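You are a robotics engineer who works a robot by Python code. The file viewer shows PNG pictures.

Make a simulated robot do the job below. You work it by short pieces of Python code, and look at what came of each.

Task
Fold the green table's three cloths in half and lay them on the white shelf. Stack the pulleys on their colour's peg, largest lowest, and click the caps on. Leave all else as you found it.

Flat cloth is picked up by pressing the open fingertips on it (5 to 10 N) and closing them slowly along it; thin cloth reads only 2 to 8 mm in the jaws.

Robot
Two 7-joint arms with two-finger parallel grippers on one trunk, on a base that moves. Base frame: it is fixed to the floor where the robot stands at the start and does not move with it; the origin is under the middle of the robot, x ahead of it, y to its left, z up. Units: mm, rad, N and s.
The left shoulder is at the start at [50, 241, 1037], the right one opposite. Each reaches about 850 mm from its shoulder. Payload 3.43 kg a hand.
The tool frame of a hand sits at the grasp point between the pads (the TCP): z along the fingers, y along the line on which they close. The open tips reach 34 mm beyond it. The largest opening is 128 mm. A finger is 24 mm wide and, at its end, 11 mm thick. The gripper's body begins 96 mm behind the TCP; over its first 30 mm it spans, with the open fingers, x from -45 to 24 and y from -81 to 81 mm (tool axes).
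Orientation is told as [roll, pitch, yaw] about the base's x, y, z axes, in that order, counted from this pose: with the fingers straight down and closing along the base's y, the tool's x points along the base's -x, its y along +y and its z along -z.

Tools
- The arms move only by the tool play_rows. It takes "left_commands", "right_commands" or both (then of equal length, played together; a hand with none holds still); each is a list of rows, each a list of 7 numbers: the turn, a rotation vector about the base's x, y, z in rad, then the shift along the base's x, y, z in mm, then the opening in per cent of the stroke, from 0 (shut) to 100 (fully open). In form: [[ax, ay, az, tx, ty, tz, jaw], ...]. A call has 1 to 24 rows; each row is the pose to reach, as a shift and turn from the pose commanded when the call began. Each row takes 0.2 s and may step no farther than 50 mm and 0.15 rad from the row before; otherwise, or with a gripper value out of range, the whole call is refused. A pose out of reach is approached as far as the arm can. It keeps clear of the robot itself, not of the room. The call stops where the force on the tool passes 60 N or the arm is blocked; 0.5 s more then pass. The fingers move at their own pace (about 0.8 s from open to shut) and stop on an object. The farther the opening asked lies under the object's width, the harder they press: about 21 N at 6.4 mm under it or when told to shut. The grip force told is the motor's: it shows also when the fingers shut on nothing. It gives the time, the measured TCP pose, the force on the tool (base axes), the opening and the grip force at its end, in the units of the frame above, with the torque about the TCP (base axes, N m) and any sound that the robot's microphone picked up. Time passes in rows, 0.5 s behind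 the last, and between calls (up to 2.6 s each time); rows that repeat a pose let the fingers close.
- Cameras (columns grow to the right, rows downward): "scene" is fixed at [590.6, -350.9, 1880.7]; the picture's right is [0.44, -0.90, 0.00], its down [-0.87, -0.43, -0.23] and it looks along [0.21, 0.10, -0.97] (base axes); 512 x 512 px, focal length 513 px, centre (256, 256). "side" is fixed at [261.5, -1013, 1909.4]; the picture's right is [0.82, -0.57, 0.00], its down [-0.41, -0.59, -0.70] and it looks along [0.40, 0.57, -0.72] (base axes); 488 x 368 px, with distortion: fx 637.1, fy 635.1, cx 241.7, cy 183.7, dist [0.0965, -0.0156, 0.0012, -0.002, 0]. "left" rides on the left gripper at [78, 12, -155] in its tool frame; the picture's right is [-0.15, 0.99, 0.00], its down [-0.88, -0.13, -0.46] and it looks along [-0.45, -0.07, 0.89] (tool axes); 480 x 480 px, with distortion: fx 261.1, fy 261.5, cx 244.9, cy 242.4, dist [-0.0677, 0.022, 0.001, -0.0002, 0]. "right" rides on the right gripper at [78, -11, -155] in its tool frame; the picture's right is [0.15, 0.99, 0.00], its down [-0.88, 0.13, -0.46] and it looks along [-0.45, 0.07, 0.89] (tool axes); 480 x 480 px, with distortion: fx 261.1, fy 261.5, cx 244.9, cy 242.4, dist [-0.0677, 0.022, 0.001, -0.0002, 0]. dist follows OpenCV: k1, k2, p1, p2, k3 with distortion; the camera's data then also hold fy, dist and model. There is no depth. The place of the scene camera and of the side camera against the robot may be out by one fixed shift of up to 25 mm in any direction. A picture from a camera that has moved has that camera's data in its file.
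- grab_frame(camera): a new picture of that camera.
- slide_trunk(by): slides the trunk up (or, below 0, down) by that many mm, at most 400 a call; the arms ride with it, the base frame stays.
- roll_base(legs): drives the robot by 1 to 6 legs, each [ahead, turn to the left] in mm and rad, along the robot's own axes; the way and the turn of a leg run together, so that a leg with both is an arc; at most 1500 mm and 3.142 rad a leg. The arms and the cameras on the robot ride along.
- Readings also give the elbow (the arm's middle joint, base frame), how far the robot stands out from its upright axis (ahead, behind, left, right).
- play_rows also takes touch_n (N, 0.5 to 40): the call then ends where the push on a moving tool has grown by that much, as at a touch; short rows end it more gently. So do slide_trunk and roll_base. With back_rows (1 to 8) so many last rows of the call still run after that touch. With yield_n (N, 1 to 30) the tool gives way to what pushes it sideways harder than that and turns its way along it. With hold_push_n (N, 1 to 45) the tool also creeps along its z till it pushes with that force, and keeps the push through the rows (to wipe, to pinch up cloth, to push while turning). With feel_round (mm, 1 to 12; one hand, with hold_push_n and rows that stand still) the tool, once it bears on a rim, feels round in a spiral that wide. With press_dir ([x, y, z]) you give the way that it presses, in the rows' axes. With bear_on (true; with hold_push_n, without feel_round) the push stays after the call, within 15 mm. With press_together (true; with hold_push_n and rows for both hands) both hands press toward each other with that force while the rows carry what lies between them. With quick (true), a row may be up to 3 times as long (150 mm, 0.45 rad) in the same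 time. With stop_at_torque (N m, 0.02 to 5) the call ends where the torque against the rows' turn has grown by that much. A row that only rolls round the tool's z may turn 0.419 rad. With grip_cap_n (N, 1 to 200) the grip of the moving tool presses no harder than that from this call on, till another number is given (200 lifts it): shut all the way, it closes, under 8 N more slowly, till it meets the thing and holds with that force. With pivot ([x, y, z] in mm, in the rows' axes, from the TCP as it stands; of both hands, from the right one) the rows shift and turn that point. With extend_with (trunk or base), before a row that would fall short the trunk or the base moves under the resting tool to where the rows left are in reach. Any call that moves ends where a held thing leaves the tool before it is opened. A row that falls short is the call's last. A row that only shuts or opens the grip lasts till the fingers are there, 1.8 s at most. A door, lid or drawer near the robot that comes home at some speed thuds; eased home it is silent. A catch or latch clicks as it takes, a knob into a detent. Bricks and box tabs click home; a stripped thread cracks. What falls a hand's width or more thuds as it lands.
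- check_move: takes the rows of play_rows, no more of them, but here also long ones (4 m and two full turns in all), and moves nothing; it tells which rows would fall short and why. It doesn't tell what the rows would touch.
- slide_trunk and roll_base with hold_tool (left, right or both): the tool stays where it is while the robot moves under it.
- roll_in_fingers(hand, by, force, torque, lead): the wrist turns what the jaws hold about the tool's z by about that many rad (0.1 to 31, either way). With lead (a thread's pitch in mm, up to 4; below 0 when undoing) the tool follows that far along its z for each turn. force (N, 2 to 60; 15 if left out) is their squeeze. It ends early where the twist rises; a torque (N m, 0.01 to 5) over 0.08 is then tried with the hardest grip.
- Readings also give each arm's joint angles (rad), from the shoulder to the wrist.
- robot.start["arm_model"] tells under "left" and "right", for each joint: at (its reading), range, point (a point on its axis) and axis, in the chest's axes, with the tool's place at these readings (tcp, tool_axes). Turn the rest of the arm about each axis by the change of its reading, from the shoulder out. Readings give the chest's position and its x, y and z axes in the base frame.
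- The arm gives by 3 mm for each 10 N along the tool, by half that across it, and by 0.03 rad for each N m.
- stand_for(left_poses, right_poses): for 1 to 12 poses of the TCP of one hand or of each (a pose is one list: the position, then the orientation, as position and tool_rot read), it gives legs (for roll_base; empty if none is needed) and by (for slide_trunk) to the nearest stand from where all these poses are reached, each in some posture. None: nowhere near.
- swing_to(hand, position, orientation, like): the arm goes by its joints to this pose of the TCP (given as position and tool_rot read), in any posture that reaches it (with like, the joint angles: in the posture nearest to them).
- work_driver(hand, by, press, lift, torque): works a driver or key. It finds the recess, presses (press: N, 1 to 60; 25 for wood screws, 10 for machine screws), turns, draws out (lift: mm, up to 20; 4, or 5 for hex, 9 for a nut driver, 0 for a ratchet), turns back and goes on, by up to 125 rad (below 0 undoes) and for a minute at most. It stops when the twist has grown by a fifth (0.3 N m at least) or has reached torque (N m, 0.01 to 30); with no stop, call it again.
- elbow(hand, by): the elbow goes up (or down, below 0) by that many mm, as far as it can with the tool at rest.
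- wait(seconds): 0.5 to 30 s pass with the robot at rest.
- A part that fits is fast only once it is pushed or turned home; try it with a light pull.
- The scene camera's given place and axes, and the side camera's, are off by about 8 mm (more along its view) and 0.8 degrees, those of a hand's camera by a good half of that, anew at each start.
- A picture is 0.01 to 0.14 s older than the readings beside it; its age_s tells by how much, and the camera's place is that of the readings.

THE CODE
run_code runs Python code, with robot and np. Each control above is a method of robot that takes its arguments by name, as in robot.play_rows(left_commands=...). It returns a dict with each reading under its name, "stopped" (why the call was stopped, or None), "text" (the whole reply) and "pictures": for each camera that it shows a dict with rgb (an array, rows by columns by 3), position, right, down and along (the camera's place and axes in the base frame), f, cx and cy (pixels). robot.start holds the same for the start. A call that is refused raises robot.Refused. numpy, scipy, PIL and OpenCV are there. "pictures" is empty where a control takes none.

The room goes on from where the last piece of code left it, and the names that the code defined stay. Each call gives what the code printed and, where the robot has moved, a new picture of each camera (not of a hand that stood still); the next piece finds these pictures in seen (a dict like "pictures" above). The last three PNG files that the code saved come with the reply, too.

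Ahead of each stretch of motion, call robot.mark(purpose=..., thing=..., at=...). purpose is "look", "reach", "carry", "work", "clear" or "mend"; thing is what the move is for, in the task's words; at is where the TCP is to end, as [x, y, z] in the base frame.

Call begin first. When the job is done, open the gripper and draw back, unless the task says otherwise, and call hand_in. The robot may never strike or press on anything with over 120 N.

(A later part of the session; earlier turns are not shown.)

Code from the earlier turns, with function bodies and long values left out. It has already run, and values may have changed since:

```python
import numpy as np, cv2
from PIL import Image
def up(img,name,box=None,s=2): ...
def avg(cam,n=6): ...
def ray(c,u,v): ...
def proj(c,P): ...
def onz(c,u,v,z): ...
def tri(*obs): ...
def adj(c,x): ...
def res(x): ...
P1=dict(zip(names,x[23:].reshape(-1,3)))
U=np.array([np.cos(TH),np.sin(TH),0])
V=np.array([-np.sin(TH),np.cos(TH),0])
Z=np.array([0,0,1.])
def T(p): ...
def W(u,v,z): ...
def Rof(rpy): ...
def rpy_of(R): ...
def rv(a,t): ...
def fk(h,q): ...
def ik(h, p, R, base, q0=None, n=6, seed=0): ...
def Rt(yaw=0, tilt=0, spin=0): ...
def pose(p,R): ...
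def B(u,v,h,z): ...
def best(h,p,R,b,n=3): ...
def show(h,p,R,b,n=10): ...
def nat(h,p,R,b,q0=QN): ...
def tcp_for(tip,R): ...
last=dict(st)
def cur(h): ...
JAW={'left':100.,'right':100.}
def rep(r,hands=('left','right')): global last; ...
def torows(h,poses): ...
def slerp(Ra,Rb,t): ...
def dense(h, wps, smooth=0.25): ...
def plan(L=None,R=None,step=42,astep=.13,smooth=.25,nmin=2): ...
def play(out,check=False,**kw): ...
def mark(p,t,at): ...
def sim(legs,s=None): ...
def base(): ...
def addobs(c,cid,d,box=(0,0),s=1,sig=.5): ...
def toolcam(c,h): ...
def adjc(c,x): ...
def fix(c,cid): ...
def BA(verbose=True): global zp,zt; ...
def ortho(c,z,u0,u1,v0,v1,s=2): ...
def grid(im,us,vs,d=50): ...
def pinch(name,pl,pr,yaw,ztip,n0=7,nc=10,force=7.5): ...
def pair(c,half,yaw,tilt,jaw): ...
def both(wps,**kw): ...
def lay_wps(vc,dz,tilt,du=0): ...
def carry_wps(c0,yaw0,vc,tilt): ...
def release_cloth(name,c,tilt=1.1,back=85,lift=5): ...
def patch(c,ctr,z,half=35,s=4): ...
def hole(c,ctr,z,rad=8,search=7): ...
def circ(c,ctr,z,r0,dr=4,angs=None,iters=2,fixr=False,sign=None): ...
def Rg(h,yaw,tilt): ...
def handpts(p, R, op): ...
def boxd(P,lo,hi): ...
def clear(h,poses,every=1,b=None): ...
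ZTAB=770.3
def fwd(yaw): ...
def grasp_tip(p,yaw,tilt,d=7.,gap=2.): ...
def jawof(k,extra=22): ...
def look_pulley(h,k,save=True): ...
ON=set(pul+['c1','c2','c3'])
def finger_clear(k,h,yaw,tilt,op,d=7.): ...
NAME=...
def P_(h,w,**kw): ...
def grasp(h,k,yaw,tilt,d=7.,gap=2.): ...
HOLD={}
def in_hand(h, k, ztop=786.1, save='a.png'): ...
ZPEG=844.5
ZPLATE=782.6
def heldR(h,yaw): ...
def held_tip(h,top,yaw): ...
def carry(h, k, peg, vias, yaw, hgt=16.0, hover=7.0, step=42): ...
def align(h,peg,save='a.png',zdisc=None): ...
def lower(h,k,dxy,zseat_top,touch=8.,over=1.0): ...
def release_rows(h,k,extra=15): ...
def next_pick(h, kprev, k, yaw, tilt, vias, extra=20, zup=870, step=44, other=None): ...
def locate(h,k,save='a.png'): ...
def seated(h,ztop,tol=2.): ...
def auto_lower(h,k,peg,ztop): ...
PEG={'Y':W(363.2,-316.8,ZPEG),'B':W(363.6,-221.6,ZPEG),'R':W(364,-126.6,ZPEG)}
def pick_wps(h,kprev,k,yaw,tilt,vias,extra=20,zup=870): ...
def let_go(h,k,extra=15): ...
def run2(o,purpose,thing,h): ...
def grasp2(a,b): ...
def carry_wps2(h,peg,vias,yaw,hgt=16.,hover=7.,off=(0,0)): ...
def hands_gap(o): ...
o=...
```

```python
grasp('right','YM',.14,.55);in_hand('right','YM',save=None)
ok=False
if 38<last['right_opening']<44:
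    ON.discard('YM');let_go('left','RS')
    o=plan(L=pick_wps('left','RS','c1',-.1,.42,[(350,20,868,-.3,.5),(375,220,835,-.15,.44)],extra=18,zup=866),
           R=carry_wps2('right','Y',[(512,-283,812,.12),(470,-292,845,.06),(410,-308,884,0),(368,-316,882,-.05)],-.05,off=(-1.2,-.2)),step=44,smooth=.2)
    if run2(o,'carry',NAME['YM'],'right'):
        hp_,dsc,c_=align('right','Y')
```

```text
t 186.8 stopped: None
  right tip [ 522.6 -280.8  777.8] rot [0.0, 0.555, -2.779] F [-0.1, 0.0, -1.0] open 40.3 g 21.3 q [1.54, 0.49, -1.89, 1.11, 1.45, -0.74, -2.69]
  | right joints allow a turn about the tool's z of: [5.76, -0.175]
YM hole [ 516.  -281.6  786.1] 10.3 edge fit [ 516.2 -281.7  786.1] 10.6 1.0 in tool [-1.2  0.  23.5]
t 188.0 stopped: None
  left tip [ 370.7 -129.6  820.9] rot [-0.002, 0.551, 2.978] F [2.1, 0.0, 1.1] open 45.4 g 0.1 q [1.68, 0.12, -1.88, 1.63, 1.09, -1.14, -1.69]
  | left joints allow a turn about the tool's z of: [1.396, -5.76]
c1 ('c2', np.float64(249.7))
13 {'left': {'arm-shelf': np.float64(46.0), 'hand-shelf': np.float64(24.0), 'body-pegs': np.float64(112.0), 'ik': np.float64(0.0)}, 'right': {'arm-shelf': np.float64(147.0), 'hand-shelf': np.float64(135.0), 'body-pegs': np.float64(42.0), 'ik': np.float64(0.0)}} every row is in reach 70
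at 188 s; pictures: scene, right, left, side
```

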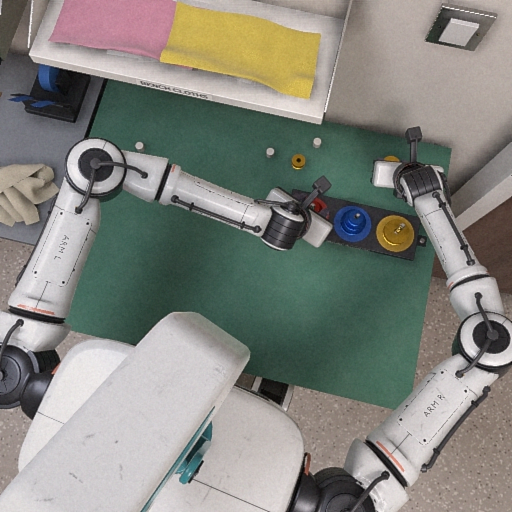

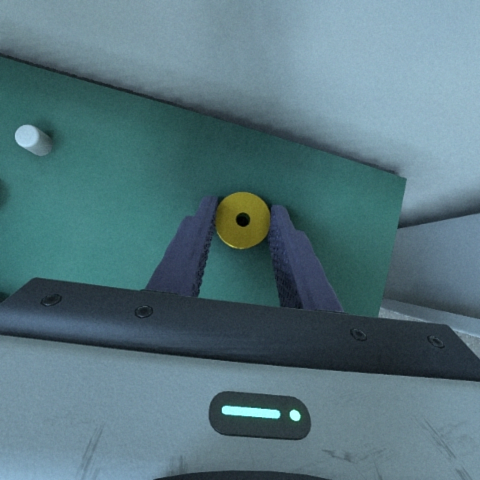

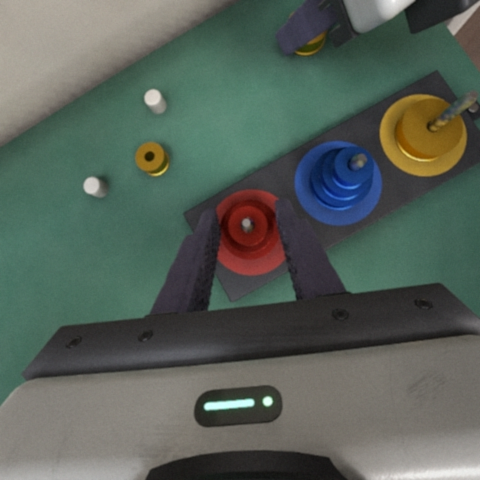

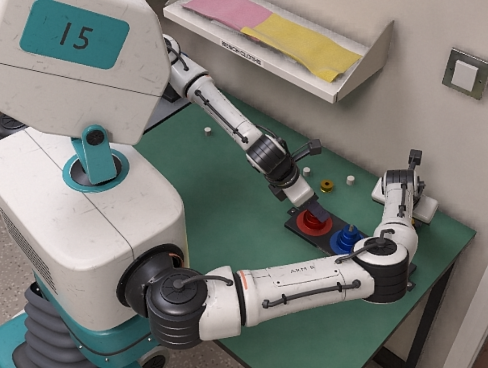

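```python
def run2(o,purpose,thing,h):
    cl={k:{a:float(b) for a,b in clear(k,v).items()} for k,v in o.items()};t=play(o,check=True);gap=hands_gap(o) if len(o)==2 else 999;print(len(o[h]),cl,t,gap)
    if t.startswith('every') and gap>40 and all(c['arm-shelf']>0 and c['hand-shelf']>10 and c['body-pegs']>5 for c in cl.values()):
        mark(purpose,thing,o[h][-1][0]);play(o);return True
    return False
if run2(o,'carry',NAME['YM'],'right'):
    hp_,dsc,c_=align('right','Y')
    Lc=avg('left',4);up(Lc['rgb'],'b.png',box=(190,150,310,270),s=7)
```

```text
13 {'left': {'arm-shelf': 46.0, 'hand-shelf': 24.0, 'body-pegs': 112.0, 'ik': 0.0}, 'right': {'arm-shelf': 147.0, 'hand-shelf': 135.0, 'body-pegs': 42.0, 'ik': 0.0}} every row is in reach 70
t 191.0 stopped: None
  left tip [426.9 283.7 804.9] rot [0.005, 0.415, -3.011] F [0.6, -1.3, 0.8] open 36.4 g 0.2 q [1.79, 1.16, -2.04, 1.85, 1.26, -1.0, -2.28]
  right tip [ 369.  -317.   858.9] rot [0.0, 0.555, -2.962] F [1.4, 1.1, -0.3] open 40.3 g 21.2 q [1.85, 0.95, -2.0, 1.94, 1.17, -1.0, -2.1]
  | left joints allow a turn about the tool's z of: [0.698, -5.236]
  | right joints allow a turn about the tool's z of: [5.236, -1.047]
hole pred [ 362.4 -316.7  867.2] seen [ 362.7 -316.8  867.2] edge [ 362.7 -316.9  867.2] 10.7 0.84
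 disc R [ 362.4 -127.   782.6] 0.53 off [-1.6 -0.4]
 disc B [ 361.5 -222.9  782.6] 0.59 off [-2.1 -1.3]
 disc Y [ 362.  -317.3  782.6] 0.42 off [-1.2 -0.5]
at 191 s; pictures: scene, right, left, side, a.png, b.png
```

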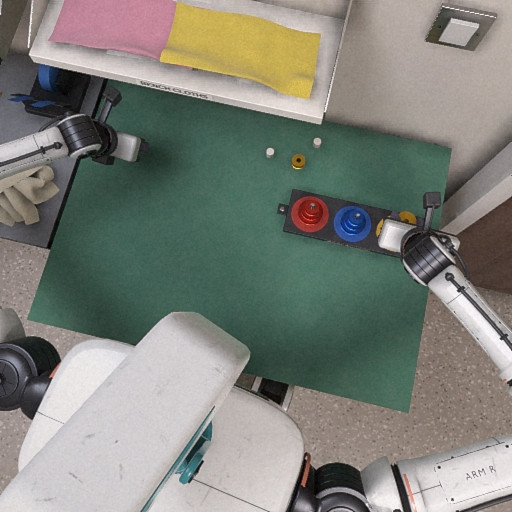

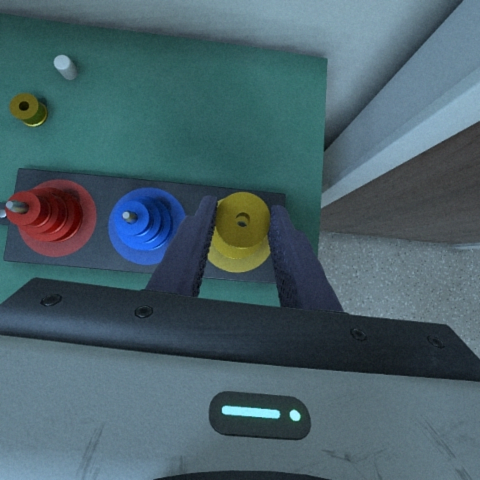

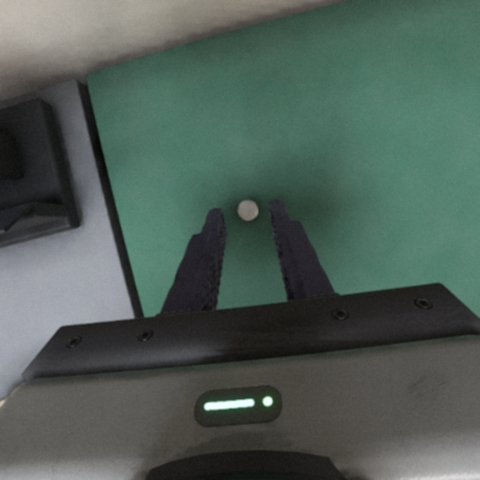

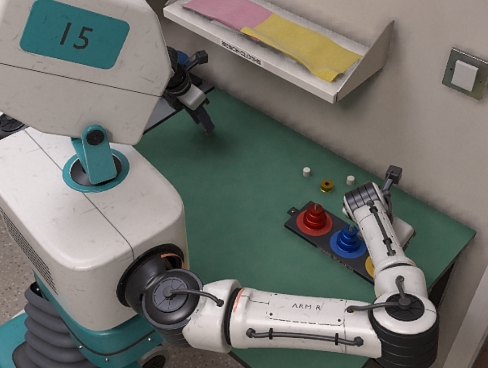

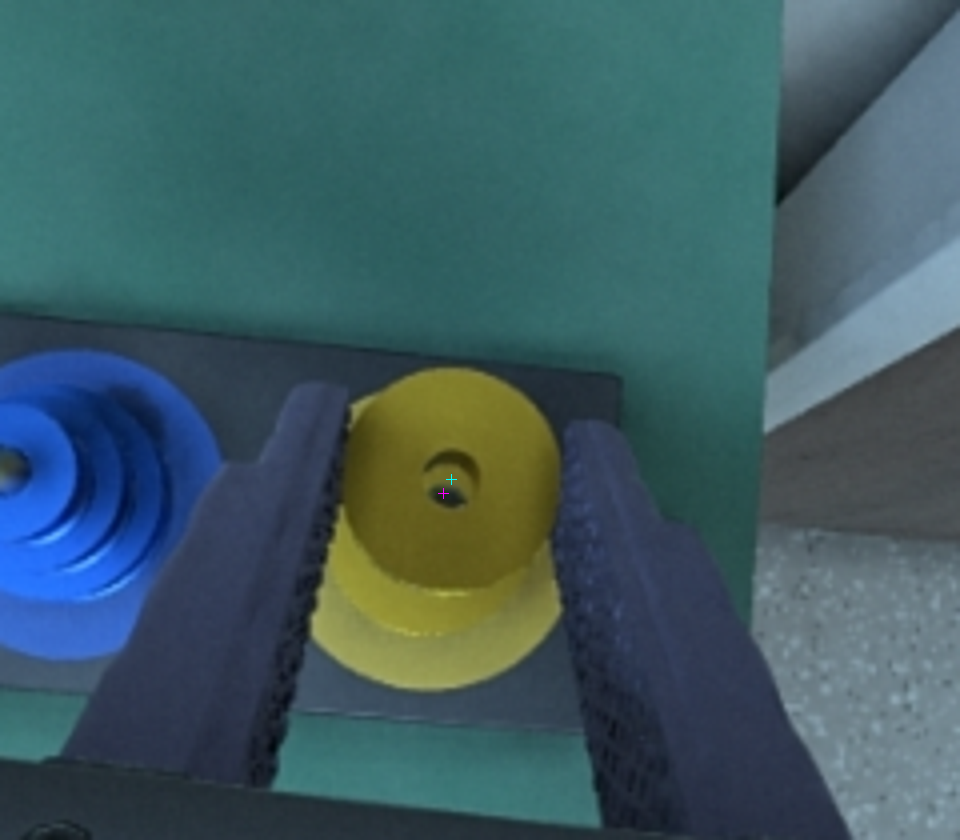

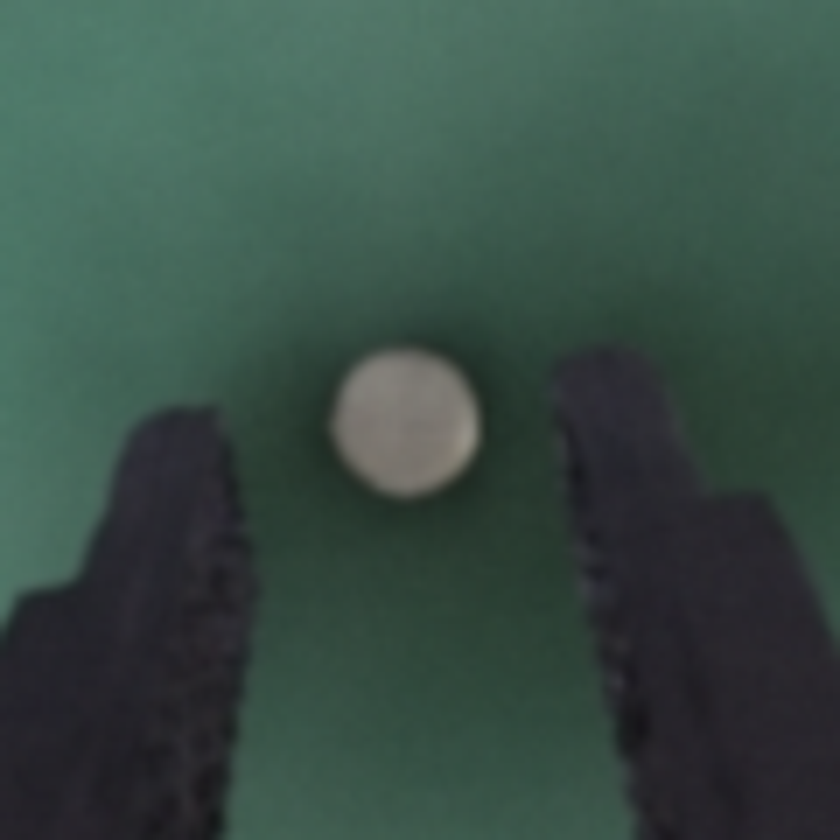

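```python
lower('right','YM',-.8*U-.7*V,814.3);ok=False
if seated('right',814.3):
    let_go('right','YM')
    o=plan(R=pick_wps('right','YM','YS',.2,.55,[(395,-210,874,.08,.55),(445,-110,835,.2,.55)],extra=16),step=44,smooth=.2)
    if run2(o,'reach',NAME['YS'],'right') and locate('right','YS','b.png'):
        grasp('right','YS',.2,.55);in_hand('right','YS',save='b.png')
        if 26<last['right_opening']<32:
            ON.discard('YS')
            o=plan(R=carry_wps2('right','Y',[(474,-78,815,.2),(432,-165,862,.12),(392,-250,888,.02),(365,-310,882,-.05)],-.05,off=(-1.4,-.7)),step=42,smooth=.2)
            if run2(o,'carry',NAME['YS'],'right'): hp_,dsc,c_=align('right','Y')
```

```text
t 193.8 stopped: None
  right tip [ 368.3 -317.9  805.8] rot [0.002, 0.555, -2.962] F [0.4, -0.4, 0.0] open 40.3 g 20.9 q [1.73, 0.93, -2.02, 1.91, 1.03, -0.92, -2.03]
  | right joints allow a turn about the tool's z of: [6.283, -1.222]
top now [ 361.7 -317.5  814.1]
t 195.0 stopped: None
  right tip [ 367.9 -317.9  805.2] rot [0.002, 0.555, -2.962] F [0.8, 0.3, -1.4] open 57.2 g 0.1 q [1.73, 0.93, -2.03, 1.91, 1.02, -0.92, -2.02]
  | right joints allow a turn about the tool's z of: [6.283, -1.222]
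YS ('c3', np.float64(20.8))
9 {'right': {'arm-shelf': 34.0, 'hand-shelf': 11.0, 'body-pegs': 44.0, 'ik': 0.0}} every row is in reach 999
t 197.4 stopped: None
  right tip [473.6 -75.9 806.3] rot [0.002, 0.548, -2.71] F [0.0, 0.0, -0.5] open 47.3 g 0.0 q [1.63, 0.21, -1.9, 1.34, 1.23, -0.91, -2.16]
  | right joints allow a turn about the tool's z of: [5.934, -0.873]
YS seen [479.2 -77.  786.1] was [480.4 -75.3 786.1] 10.5 0.11
t 199.5 stopped: None
  right tip [486.6 -76.8 778.7] rot [0.0, 0.55, -2.717] F [0.4, 0.0, -0.8] open 28.4 g 21.0 q [1.58, 0.16, -1.93, 1.24, 1.23, -0.85, -2.19]
  | right joints allow a turn about the tool's z of: [5.934, -0.873]
YS hole [479.2 -78.1 786.1] 10.3 edge fit [479.4 -78.2 786.1] 10.7 1.0 in tool [-2.6 -0.2 23.8]
9 {'right': {'arm-shelf': 29.0, 'hand-shelf': 0.0, 'body-pegs': 40.0, 'ik': 0.0}} every row is in reach 999
at 200 s; pictures: scene, right, side, b.png
```

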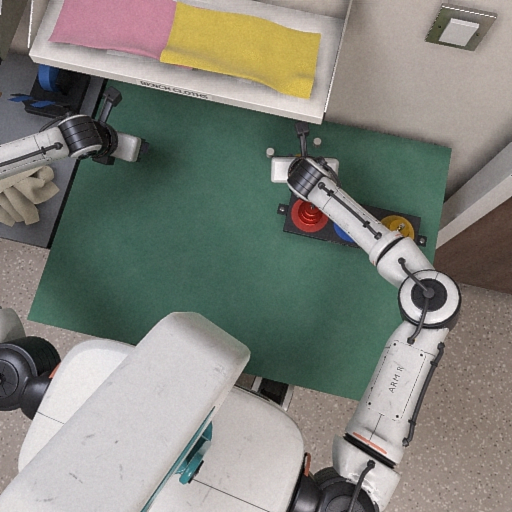

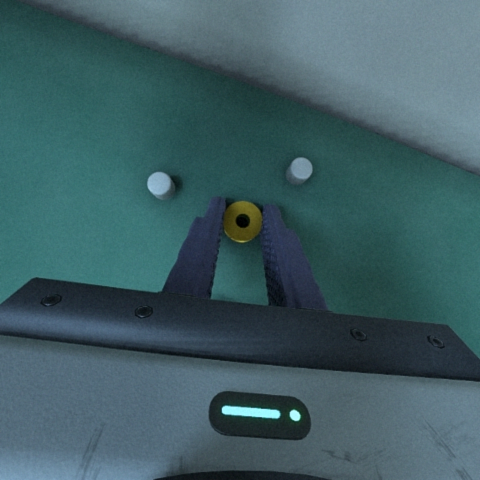

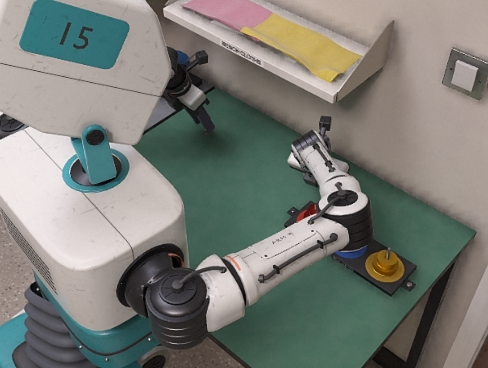

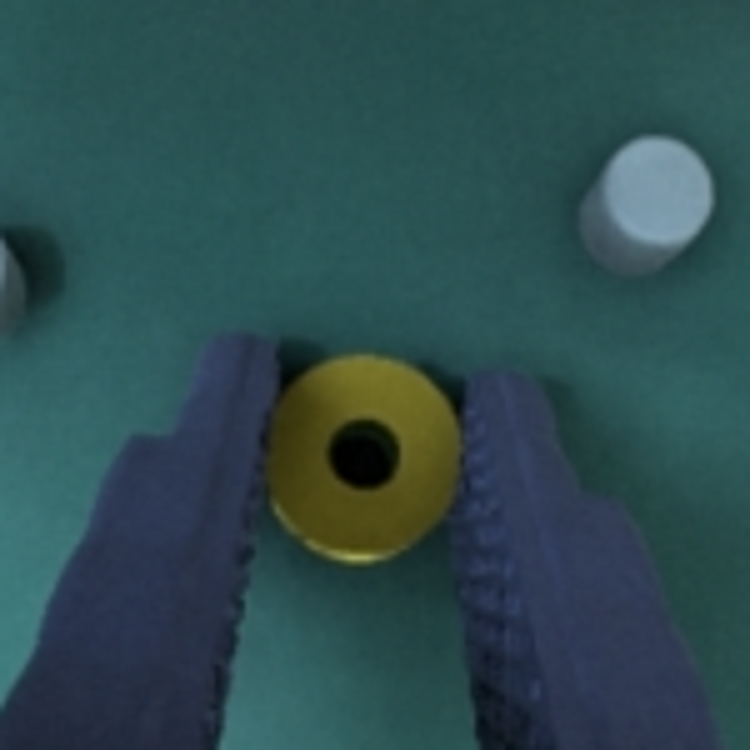

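```python
Rc=avg('right',4);cfr=fix(Rc,'right');cfl=fix(Lc,'left')
for z in(787.5,):
    for k,cf in(('c3',cfr),('c2',cfr),('c1',cfl)):
        p,d,g_=circ(cf,P1[k],z,8.5,3,sign=[-1,-1,-1]);print(k,z,T(p),round(d,1),g_)
pb,db,gb=circ(cfr,P1['c3'],ZTAB,8.5,2.5,angs=np.linspace(1.6,4.2,30),sign=[-1,-1,-1],fixr=True);print('c3 foot',T(pb),db,gb)
o=plan(R=carry_wps2('right','Y',[(474,-82,812,.2),(448,-190,835,.12),(420,-270,882,.02),(368,-314,882,-.05)],-.05,off=(-1.4,-.7)),step=42,smooth=.2)
if run2(o,'carry',NAME['YS'],'right'): hp_,dsc,c_=align('right','Y')
```

```text
c3 787.5 [ 533.4 -108.3  787.5] 17.4 0.97
c2 787.5 [485.3 -10.4 787.5] 17.2 0.91
c1 787.5 [433.5 282.4 787.5] 17.9 1.0
c3 foot [ 533.7 -108.4  770.3] 17.0 1.0
9 {'right': {'arm-shelf': 30.0, 'hand-shelf': 25.0, 'body-pegs': 39.0, 'ik': 0.0}} every row is in reach 999
t 201.8 stopped: None
  right tip [ 368.3 -317.3  859.8] rot [0.002, 0.546, -2.963] F [0.1, -0.1, -1.1] open 28.4 g 20.9 q [1.85, 0.95, -1.99, 1.93, 1.18, -1.01, -2.11]
  | right joints allow a turn about the tool's z of: [5.236, -0.873]
hole pred [ 360.8 -316.7  867.3] seen [ 360.9 -316.9  867.3] edge [ 361.4 -317.   867.3] 10.6 0.88
 disc R [ 362.4 -127.1  782.6] 0.5 off [-1.6 -0.5]
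 disc B [ 362.1 -222.8  782.6] 0.46 off [-1.5 -1.2]
 disc Y [ 361.3 -315.8  782.6] 0.32 off [-1.9  1. ]
at 202 s; pictures: scene, right, side, a.png
```

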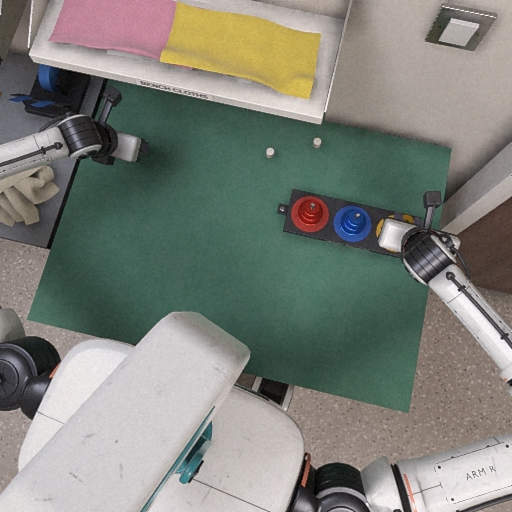

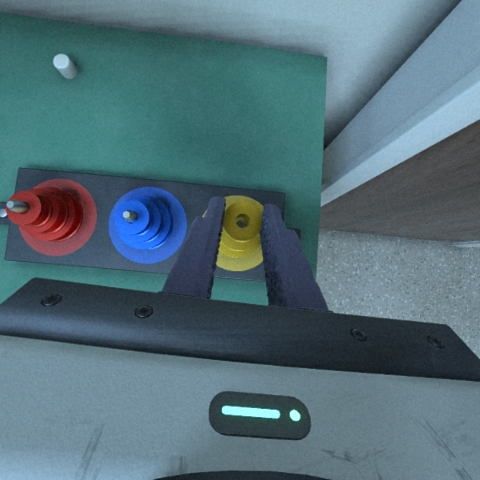

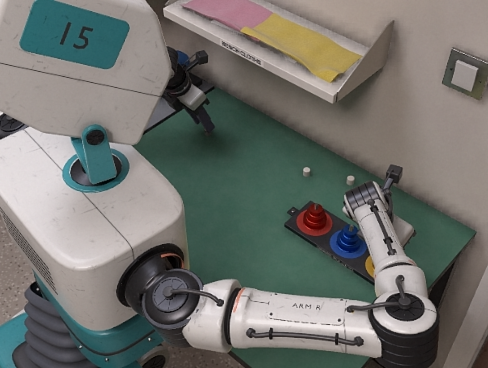

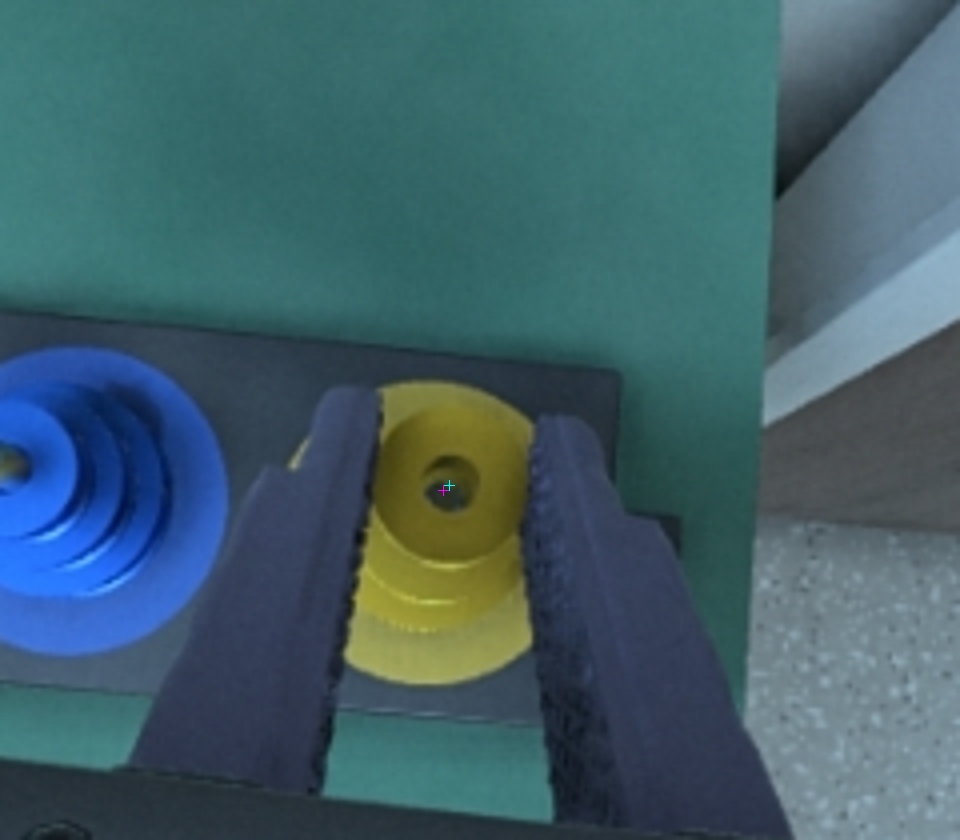

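```python
lower('right','YS',.5*U-.5*V,830.2)
P1['c3']=W(533.4,-108.3,787.5);P1['c1']=W(433.5,282.4,787.5);P1['c2']=W(485.5,-9.5,787.5);ZCAP=787.5
def locate_cap(h,k,save='a.png'):
    c=avg(h,4);cf=fix(c,h);p,d,g_=circ(cf,P1[k],ZCAP,8.6,3,sign=[-1,-1,-1]);print(k,'seen',T(p),'was',T(P1[k]),round(d,1),g_)
    if save: up(c['rgb'],save,box=(190,150,310,270),s=7)
    ok=g_>.6 and 16<d<19 and np.linalg.norm(p-P1[k])<4
    if ok: P1[k]=p
    return ok
if seated('right',830.2):
    let_go('right','YS')
    o=plan(R=pick_wps('right','YS','c3',.3,.58,[(425,-260,866,.1,.56),(490,-160,825,.28,.58)],extra=18,zup=864),step=44,smooth=.2)
    if run2(o,'reach','cap','right'): okc=locate_cap('right','c3')
```

```text
t 203.9 stopped: None
  right tip [ 369.  -317.8  822.6] rot [0.002, 0.546, -2.963] F [-1.7, 0.8, -0.1] open 28.4 g 21.7 q [1.76, 0.94, -2.01, 1.91, 1.09, -0.95, -2.06]
  | right joints allow a turn about the tool's z of: [6.283, -1.047]
top now [ 361.5 -317.2  830.1]
t 205.0 stopped: None
  right tip [ 369.3 -318.9  821.5] rot [0.002, 0.546, -2.963] F [0.8, 0.9, -0.5] open 45.4 g 0.0 q [1.76, 0.94, -2.01, 1.91, 1.08, -0.95, -2.06]
  | right joints allow a turn about the tool's z of: [6.283, -1.047]
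c3 ('c2', np.float64(62.0))
8 {'right': {'arm-shelf': 16.0, 'hand-shelf': 27.0, 'body-pegs': 51.0, 'ik': 0.0}} every row is in reach 999
t 207.1 stopped: None
  right tip [ 526.6 -109.6  806.4] rot [-0.005, 0.585, -2.621] F [-0.3, -0.2, -0.6] open 36.4 g 0.0 q [1.59, 0.21, -1.89, 1.1, 1.41, -0.78, -2.55]
  | right joints allow a turn about the tool's z of: [5.76, -0.349]
c3 seen [ 533.6 -109.   787.5] was [ 533.4 -108.3  787.5] 18.3 0.72
at 207 s; pictures: scene, right, side, a.png
```

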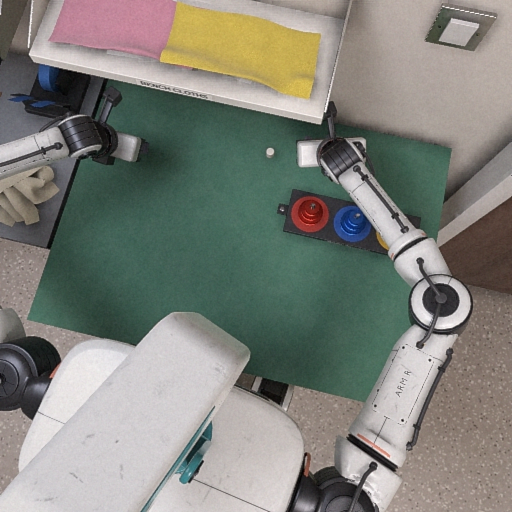

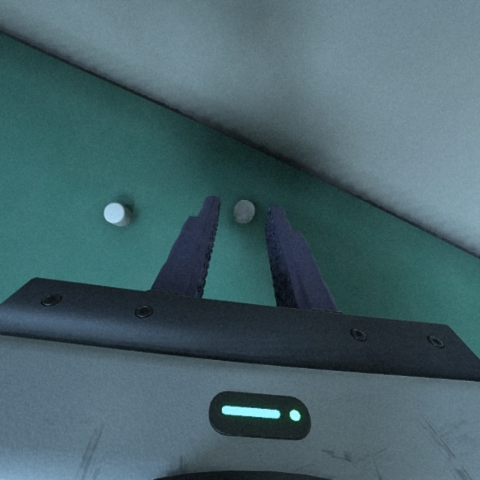

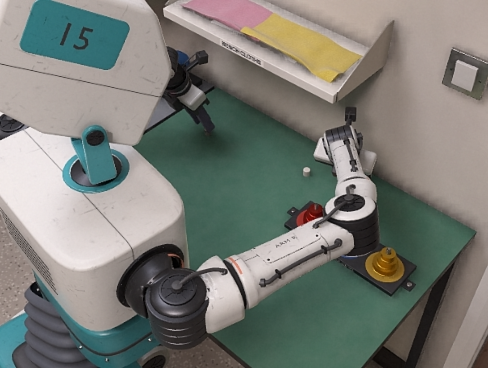

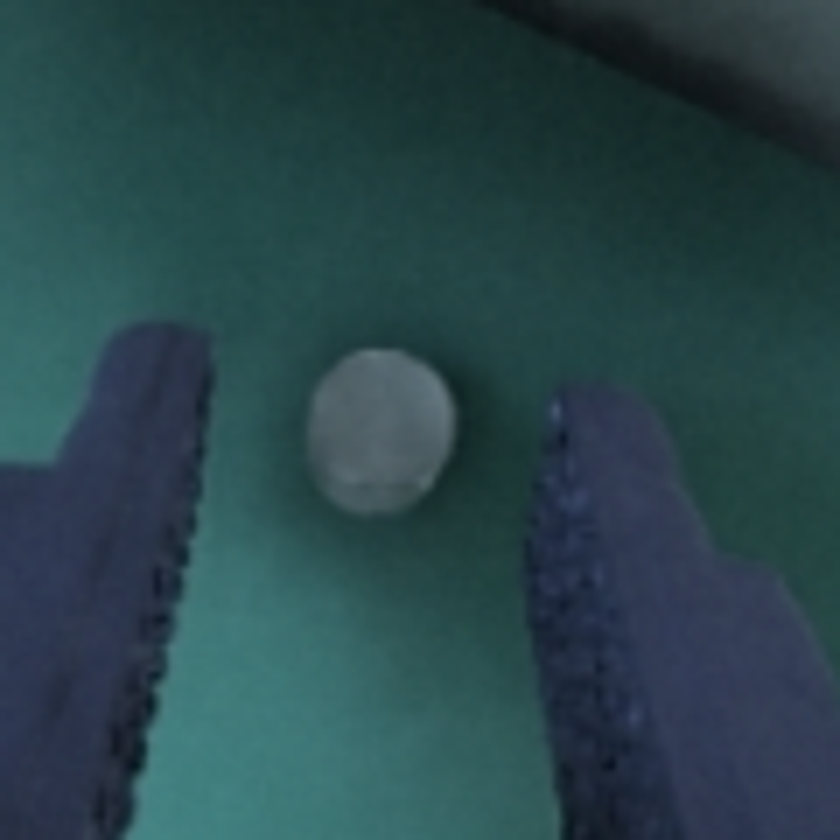

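```python
def cap_top(cf,p,z,yaw):
    a=circ(cf,p,z,8.8,2.5,angs=np.linspace(yaw-1.75,yaw+1.75,50),sign=[-1,-1,-1]);b=circ(cf,a[0],z,8.8,2.,angs=np.linspace(yaw-1.75,yaw+1.75,50),sign=[-1,-1,-1],fixr=True)
    print('  cap free',T(a[0]),round(a[1],1),a[2],'fixed r',T(b[0]),b[2]);return b[0]
def cap_in_hand(h,k,yaw,save='b.png'):
    c=avg(h,5);cf=fix(c,h);p=cap_top(cf,P1[k],ZCAP,yaw);tp,R=cur(h);HOLD[h]=dict(k=k,top=R.T@(p-tp),R=R.copy());print('  in tool',HOLD[h]['top'])
    if save: up(c['rgb'],save,box=(200,175,290,265),s=9)
def align_cap(h,peg,yaw,save='a.png'):
    c=avg(h,5);cf=fix(c,h);tp,R=cur(h);pred=tp+R@HOLD[h]['top'];print('pred',T(pred));p=cap_top(cf,pred,pred[2],yaw)
    for k in 'RBY':
        for nm,z,r in(('disc',ZPLATE,41.5),('small',830.3,15)):
            try:
                q,dd,gg=circ(cf,PEG[k],z,r,2.5,fixr=True);print(' ',nm,k,T(q),gg,'off',(T(q)-T(PEG[k]))[:2])
            except Exception as e: pass
    im=np.array(Image.fromarray(c['rgb']).crop((180,160,310,290)).resize((910,910),Image.BICUBIC))
    for P,r,col in((np.r_[PEG[peg][:2],830.3],15,(255,0,255)),(pred,8.8,(0,255,255))):
        for a in np.arange(0,6.28,.26):
            q=(proj(cf,P+r*np.array([np.cos(a),np.sin(a),0]))+.5-(180,160))*7;cv2.circle(im,(int(q[0]),int(q[1])),1,col,-1)
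    Image.fromarray(im).save(save);return p
P1['c3']=W(533.9,-108.9,787.5)
grasp('right','c3',.3,.58,d=6,gap=3);cap_in_hand('right','c3',.3)
if 14<last['right_opening']<19:
    ON.discard('c3')
    o=plan(R=carry_wps2('right','Y',[(524,-116,812,.3),(470,-205,835,.18),(420,-275,880,.02),(368,-314,880,-.05)],-.05,hgt=17.2,hover=6,off=(-1.6,-.6)),step=42,smooth=.2)
    if run2(o,'carry','cap','right'): pc=align_cap('right','Y',-.05)
```

```text
t 209.3 stopped: None
  right tip [ 539.8 -107.3  780. ] rot [-0.004, 0.576, -2.611] F [0.3, 1.5, 0.0] open 16.7 g 21.3 q [1.52, 0.15, -1.87, 0.96, 1.44, -0.75, -2.65]
  | right joints allow a turn about the tool's z of: [5.76, -0.349]
  cap free [ 535.4 -108.4  787.5] 14.7 0.86 fixed r [ 533.8 -108.7  787.5] 0.56
  in tool [-1.  -0.5 24.4]
9 {'right': {'arm-shelf': 19.0, 'hand-shelf': 29.0, 'body-pegs': 50.0, 'ik': 0.0}} every row is in reach 999
t 211.6 stopped: None
  right tip [ 367.5 -318.6  860.4] rot [-0.003, 0.578, -2.967] F [0.0, 1.3, -0.5] open 16.7 g 21.4 q [1.84, 0.97, -1.99, 1.96, 1.13, -0.99, -2.08]
  | right joints allow a turn about the tool's z of: [5.236, -1.047]
pred [ 361.4 -317.8  867.9]
  cap free [ 364.  -318.1  867.9] 15.8 0.48 fixed r [ 363.1 -317.5  867.9] 0.42
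  disc R [ 362.3 -127.1  782.6] 0.53 off [-1.7 -0.5]
  small R [ 362.1 -127.8  830.3] 0.83 off [-1.9 -1.2]
  disc B [ 361.4 -221.9  782.6] 0.47 off [-2.2 -0.3]
  small B [ 361.8 -222.2  830.3] 0.76 off [-1.8 -0.6]
  disc Y [ 361.7 -317.9  782.6] 0.39 off [-1.5 -1.1]
  small Y [ 362.1 -317.2  830.3] 0.4 off [-1.1 -0.4]
at 212 s; pictures: scene, right, side, b.png, a.png
```

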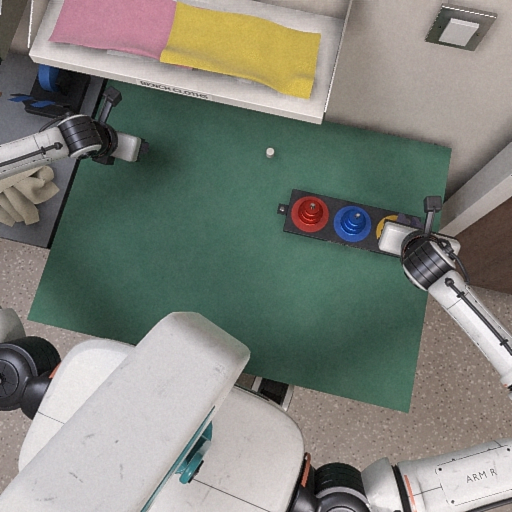

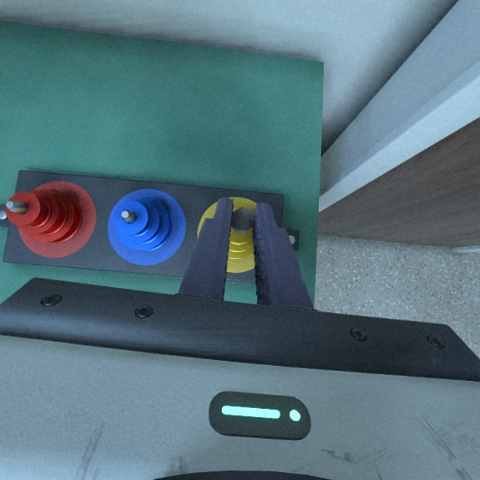

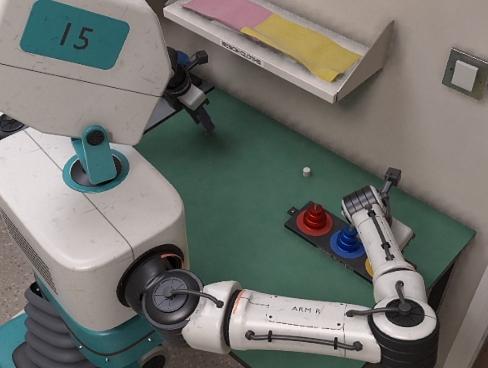

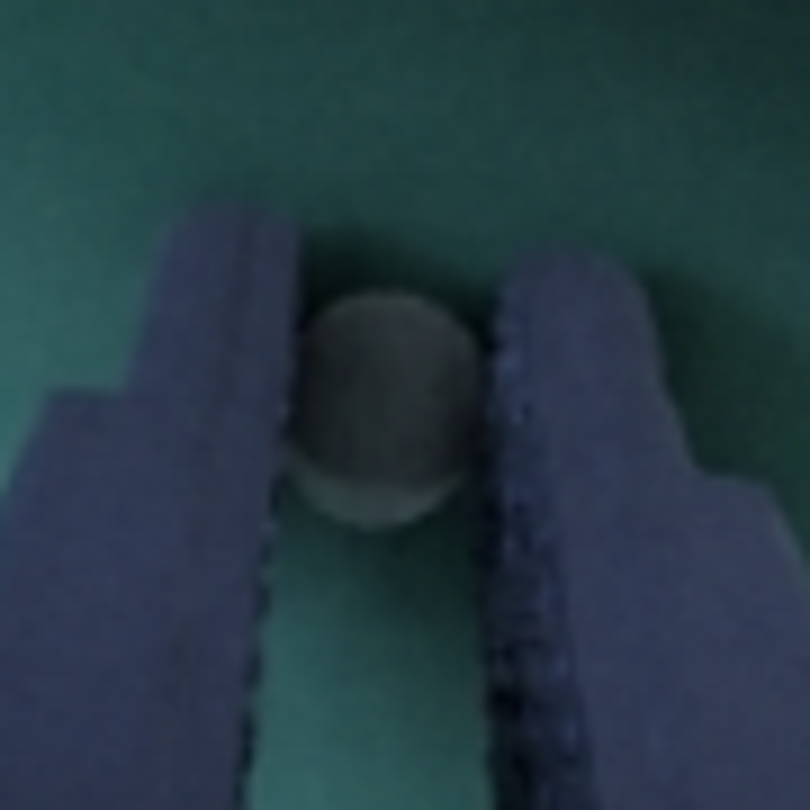

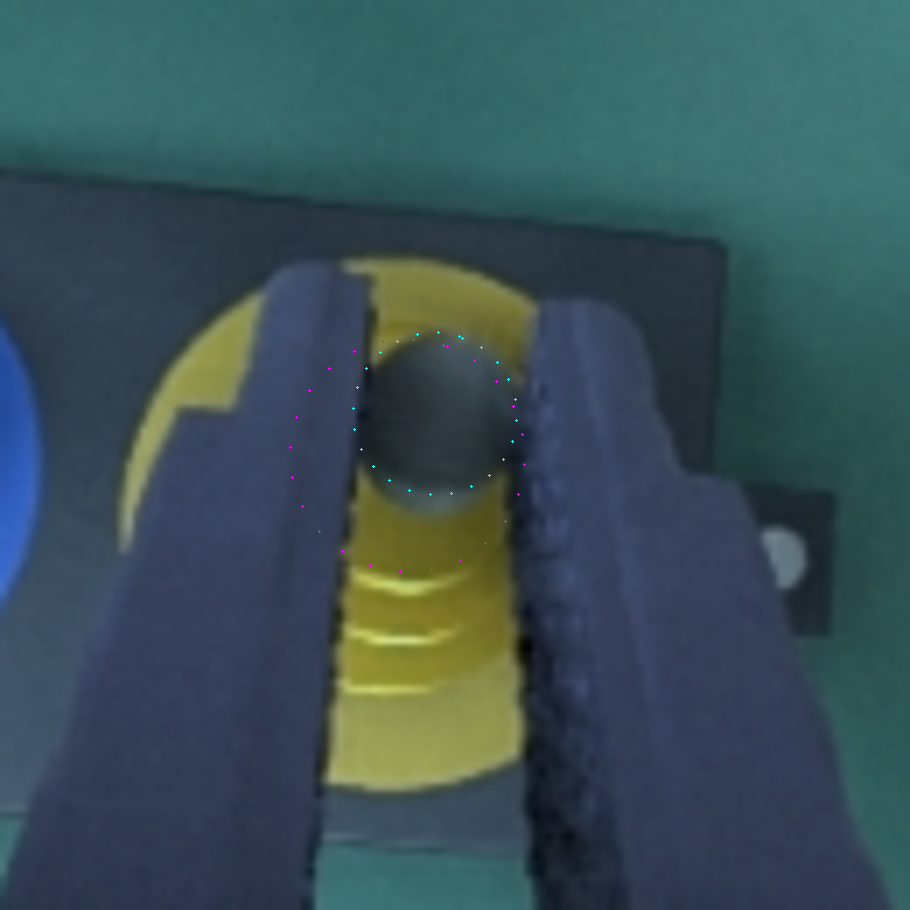

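```python
def cap_down(h,d,ztop=847.,touch=8.):
    tp,R=cur(h);top=tp+R@HOLD[h]['top'];dz=top[2]-ztop;d=np.r_[np.array(d)[:2],0]
    zs=np.linspace(0,dz,int(np.ceil(dz/2.5))+1)[1:]
    mark('carry','cap',tp+d-Z*dz)
    r=play({h:[(tp+d*min(1,(i+1)*.7)-Z*z,R,0) for i,z in enumerate(zs)]},touch_n=touch);tp,R=cur(h);print('top now',T(tp+R@HOLD[h]['top']),r[h+'_ft_torque']);return r
r=cap_down('right',.2*U+.3*V)
pc=align_cap('right','Y',-.05)
Dq=avg('side',4);up(Dq['rgb'],'b.png',box=(330,200,440,300),s=8)
```

```text
t 214.2 stopped: stopped in row 9 (right hand): the force on the tool changed by as much as was asked; the commanded pose now lies on the row's line, as far along as the tool got
  right tip [ 367.3 -317.5  843.8] rot [-0.004, 0.579, -2.969] F [0.1, 0.5, 2.8] open 16.7 g 20.8 q [1.83, 0.96, -2.03, 1.96, 1.08, -0.96, -2.04]
  | right joints allow a turn about the tool's z of: [5.236, -1.047]
  | stopped in row 9 (right hand): the force on the tool changed by as much as was asked; the commanded pose now lies on the row's line, as far along as the tool got
top now [ 361.2 -316.7  851.3] [-0.05, 0.05, 0.14]
pred [ 361.2 -316.7  851.3]
  cap free [ 362.9 -317.3  851.3] 15.0 0.82 fixed r [ 361.6 -316.7  851.3] 0.58
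  disc R [ 362.3 -127.   782.6] 0.56 off [-1.7 -0.4]
  small R [ 362.2 -127.7  830.3] 0.56 off [-1.8 -1.1]
  disc B [ 361.3 -222.   782.6] 0.44 off [-2.3 -0.4]
  small B [ 361.8 -222.1  830.3] 0.66 off [-1.8 -0.5]
  disc Y [ 360.7 -317.3  782.6] 0.5 off [-2.5 -0.5]
  small Y [ 361.3 -316.   830.3] 0.43 off [-1.9  0.8]
at 214 s; pictures: scene, right, side, a.png, b.png
```

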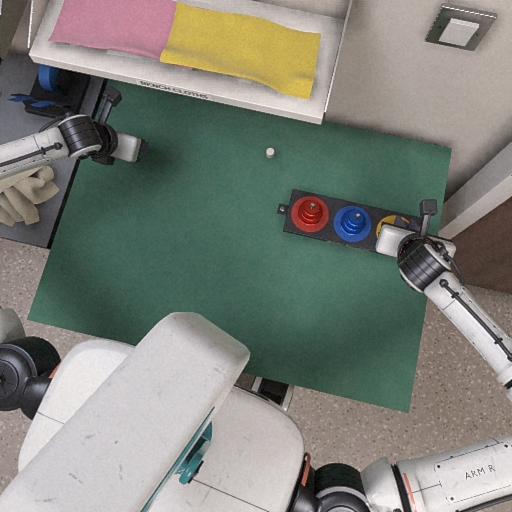

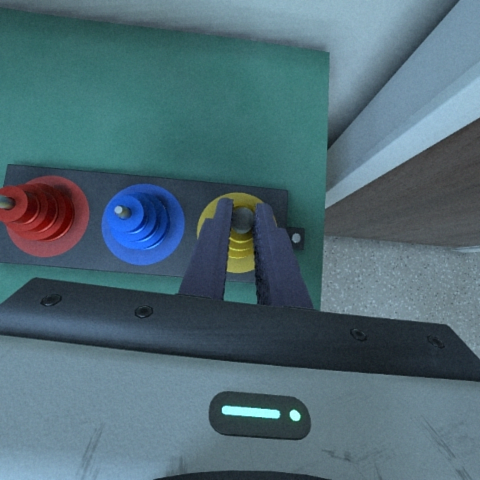

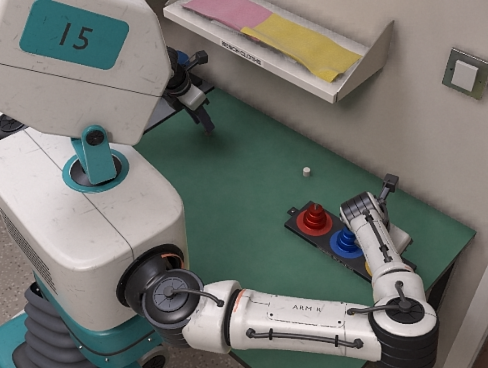

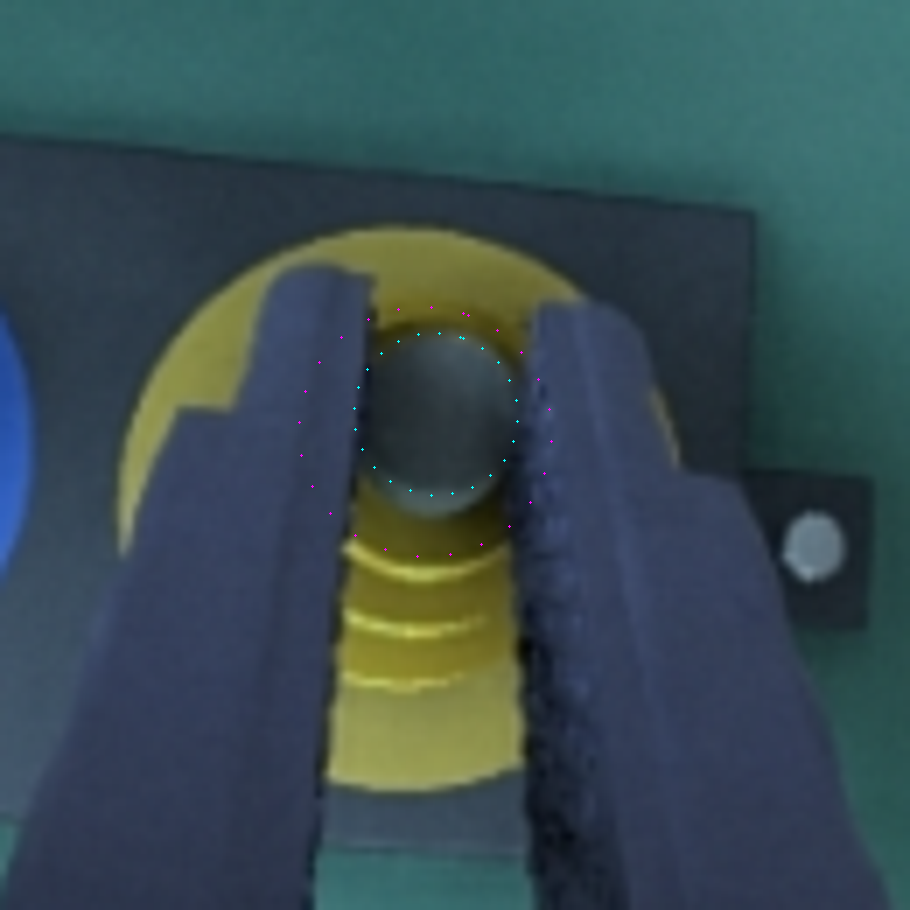

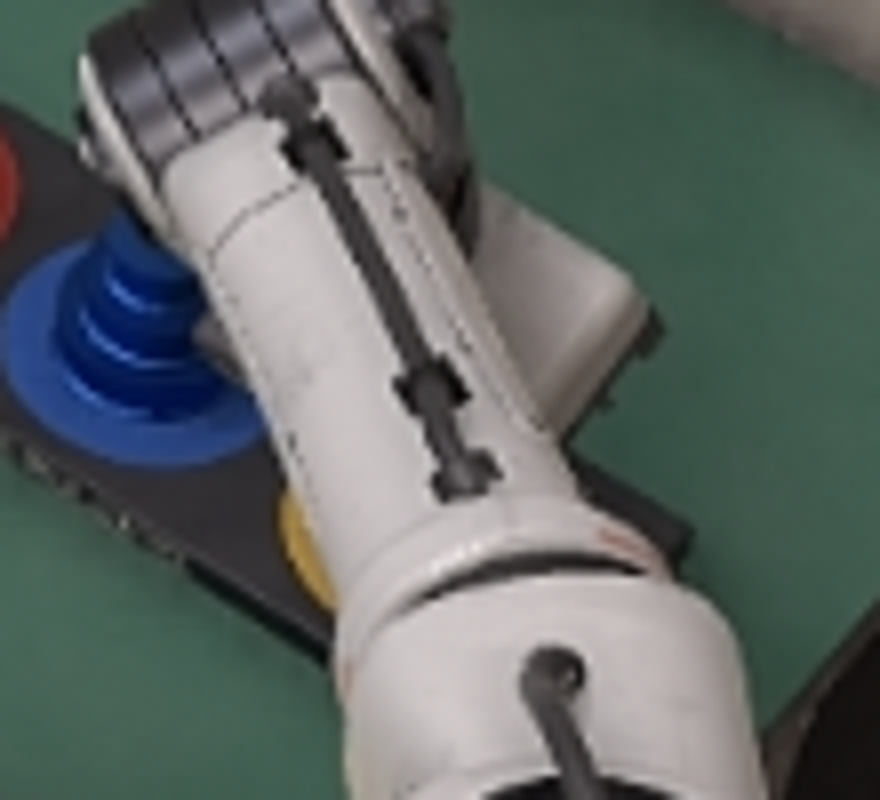

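```python
def cap_press(h,depth=10.,touch=22.):
    tp,R=cur(h);mark('work','cap',tp-Z*3)
    r=play({h:[(tp-Z*z,R,0) for z in np.arange(1.25,depth+.01,1.25)]},touch_n=touch);tp,R=cur(h);print('top now',T(tp+R@HOLD[h]['top']),r[h+'_ft_torque']);return r
r=cap_press('right');print(r['text'])
pc=align_cap('right','Y',-.05)
```

```text
t 215.9 stopped: None
  right tip [ 366.9 -317.4  842.7] rot [0.0, 0.586, -2.972] F [-5.6, -2.0, 15.5] open 16.7 g 21.5 q [1.82, 0.96, -2.02, 1.96, 1.06, -0.96, -2.02]
  | right joints allow a turn about the tool's z of: [5.236, -1.222]
  | heard: snap
top now [ 360.8 -316.5  850.1] [0.04, -0.09, 0.02]
time_s: 215.9
left_position: [920.9, 97.8, 836.8]
left_tool_rot: [0.004, 0.419, -3.011]
left_force: [0.9, 0.8, 2.1]
left_ft_torque: [-0.03, 0.23, -0.15]
left_opening: 36.4
left_gripper_force: 0.1
left_joint angles: [1.796, 1.155, -2.044, 1.854, 1.26, -0.993, -2.278]
left_elbow: [577.0, 231.0, 1135.0]
right_position: [994.2, -502.7, 871.0]
right_tool_rot: [0.0, 0.586, -2.972]
right_force: [-5.6, -2.0, 15.5]
right_ft_torque: [0.04, -0.09, 0.02]
right_opening: 16.7
right_gripper_force: 21.5
right_joint angles: [1.815, 0.958, -2.025, 1.962, 1.063, -0.958, -2.021]
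right_elbow: [705.0, -764.0, 1150.0]
right joints allow a turn about the tool's z of: [5.236, -1.222]
trunk travel left (down, up): [-283.0, 118.0]
robot x, y, heading: [428.7, -299.5, 0.077]
stands out: [580.0, 280.0, 590.0, 550.0]
chest position: [426.9, -299.4, 1112.1]
chest axes: [[0.997, 0.0779, 0.0021], [-0.0779, 0.997, -0.0004], [-0.0022, 0.0003, 1.0]]
heard: snap
pred [ 360.8 -316.5  850.1]
  cap free [ 362.6 -317.2  850.1] 15.0 0.82 fixed r [ 361.2 -316.6  850.1] 0.64
  disc R [ 362.3 -127.2  782.6] 0.51 off [-1.7 -0.6]
  small R [ 362.1 -127.9  830.3] 0.52 off [-1.9 -1.3]
  disc B [ 361.6 -223.   782.6] 0.47 off [-2.  -1.4]
  small B [ 361.8 -222.1  830.3] 0.68 off [-1.8 -0.5]
  disc Y [ 360.6 -317.5  782.6] 0.48 off [-2.6 -0.7]
  small Y [ 361.5 -316.7  830.3] 0.46 off [-1.7  0.1]
at 216 s; pictures: scene, side, a.png
```

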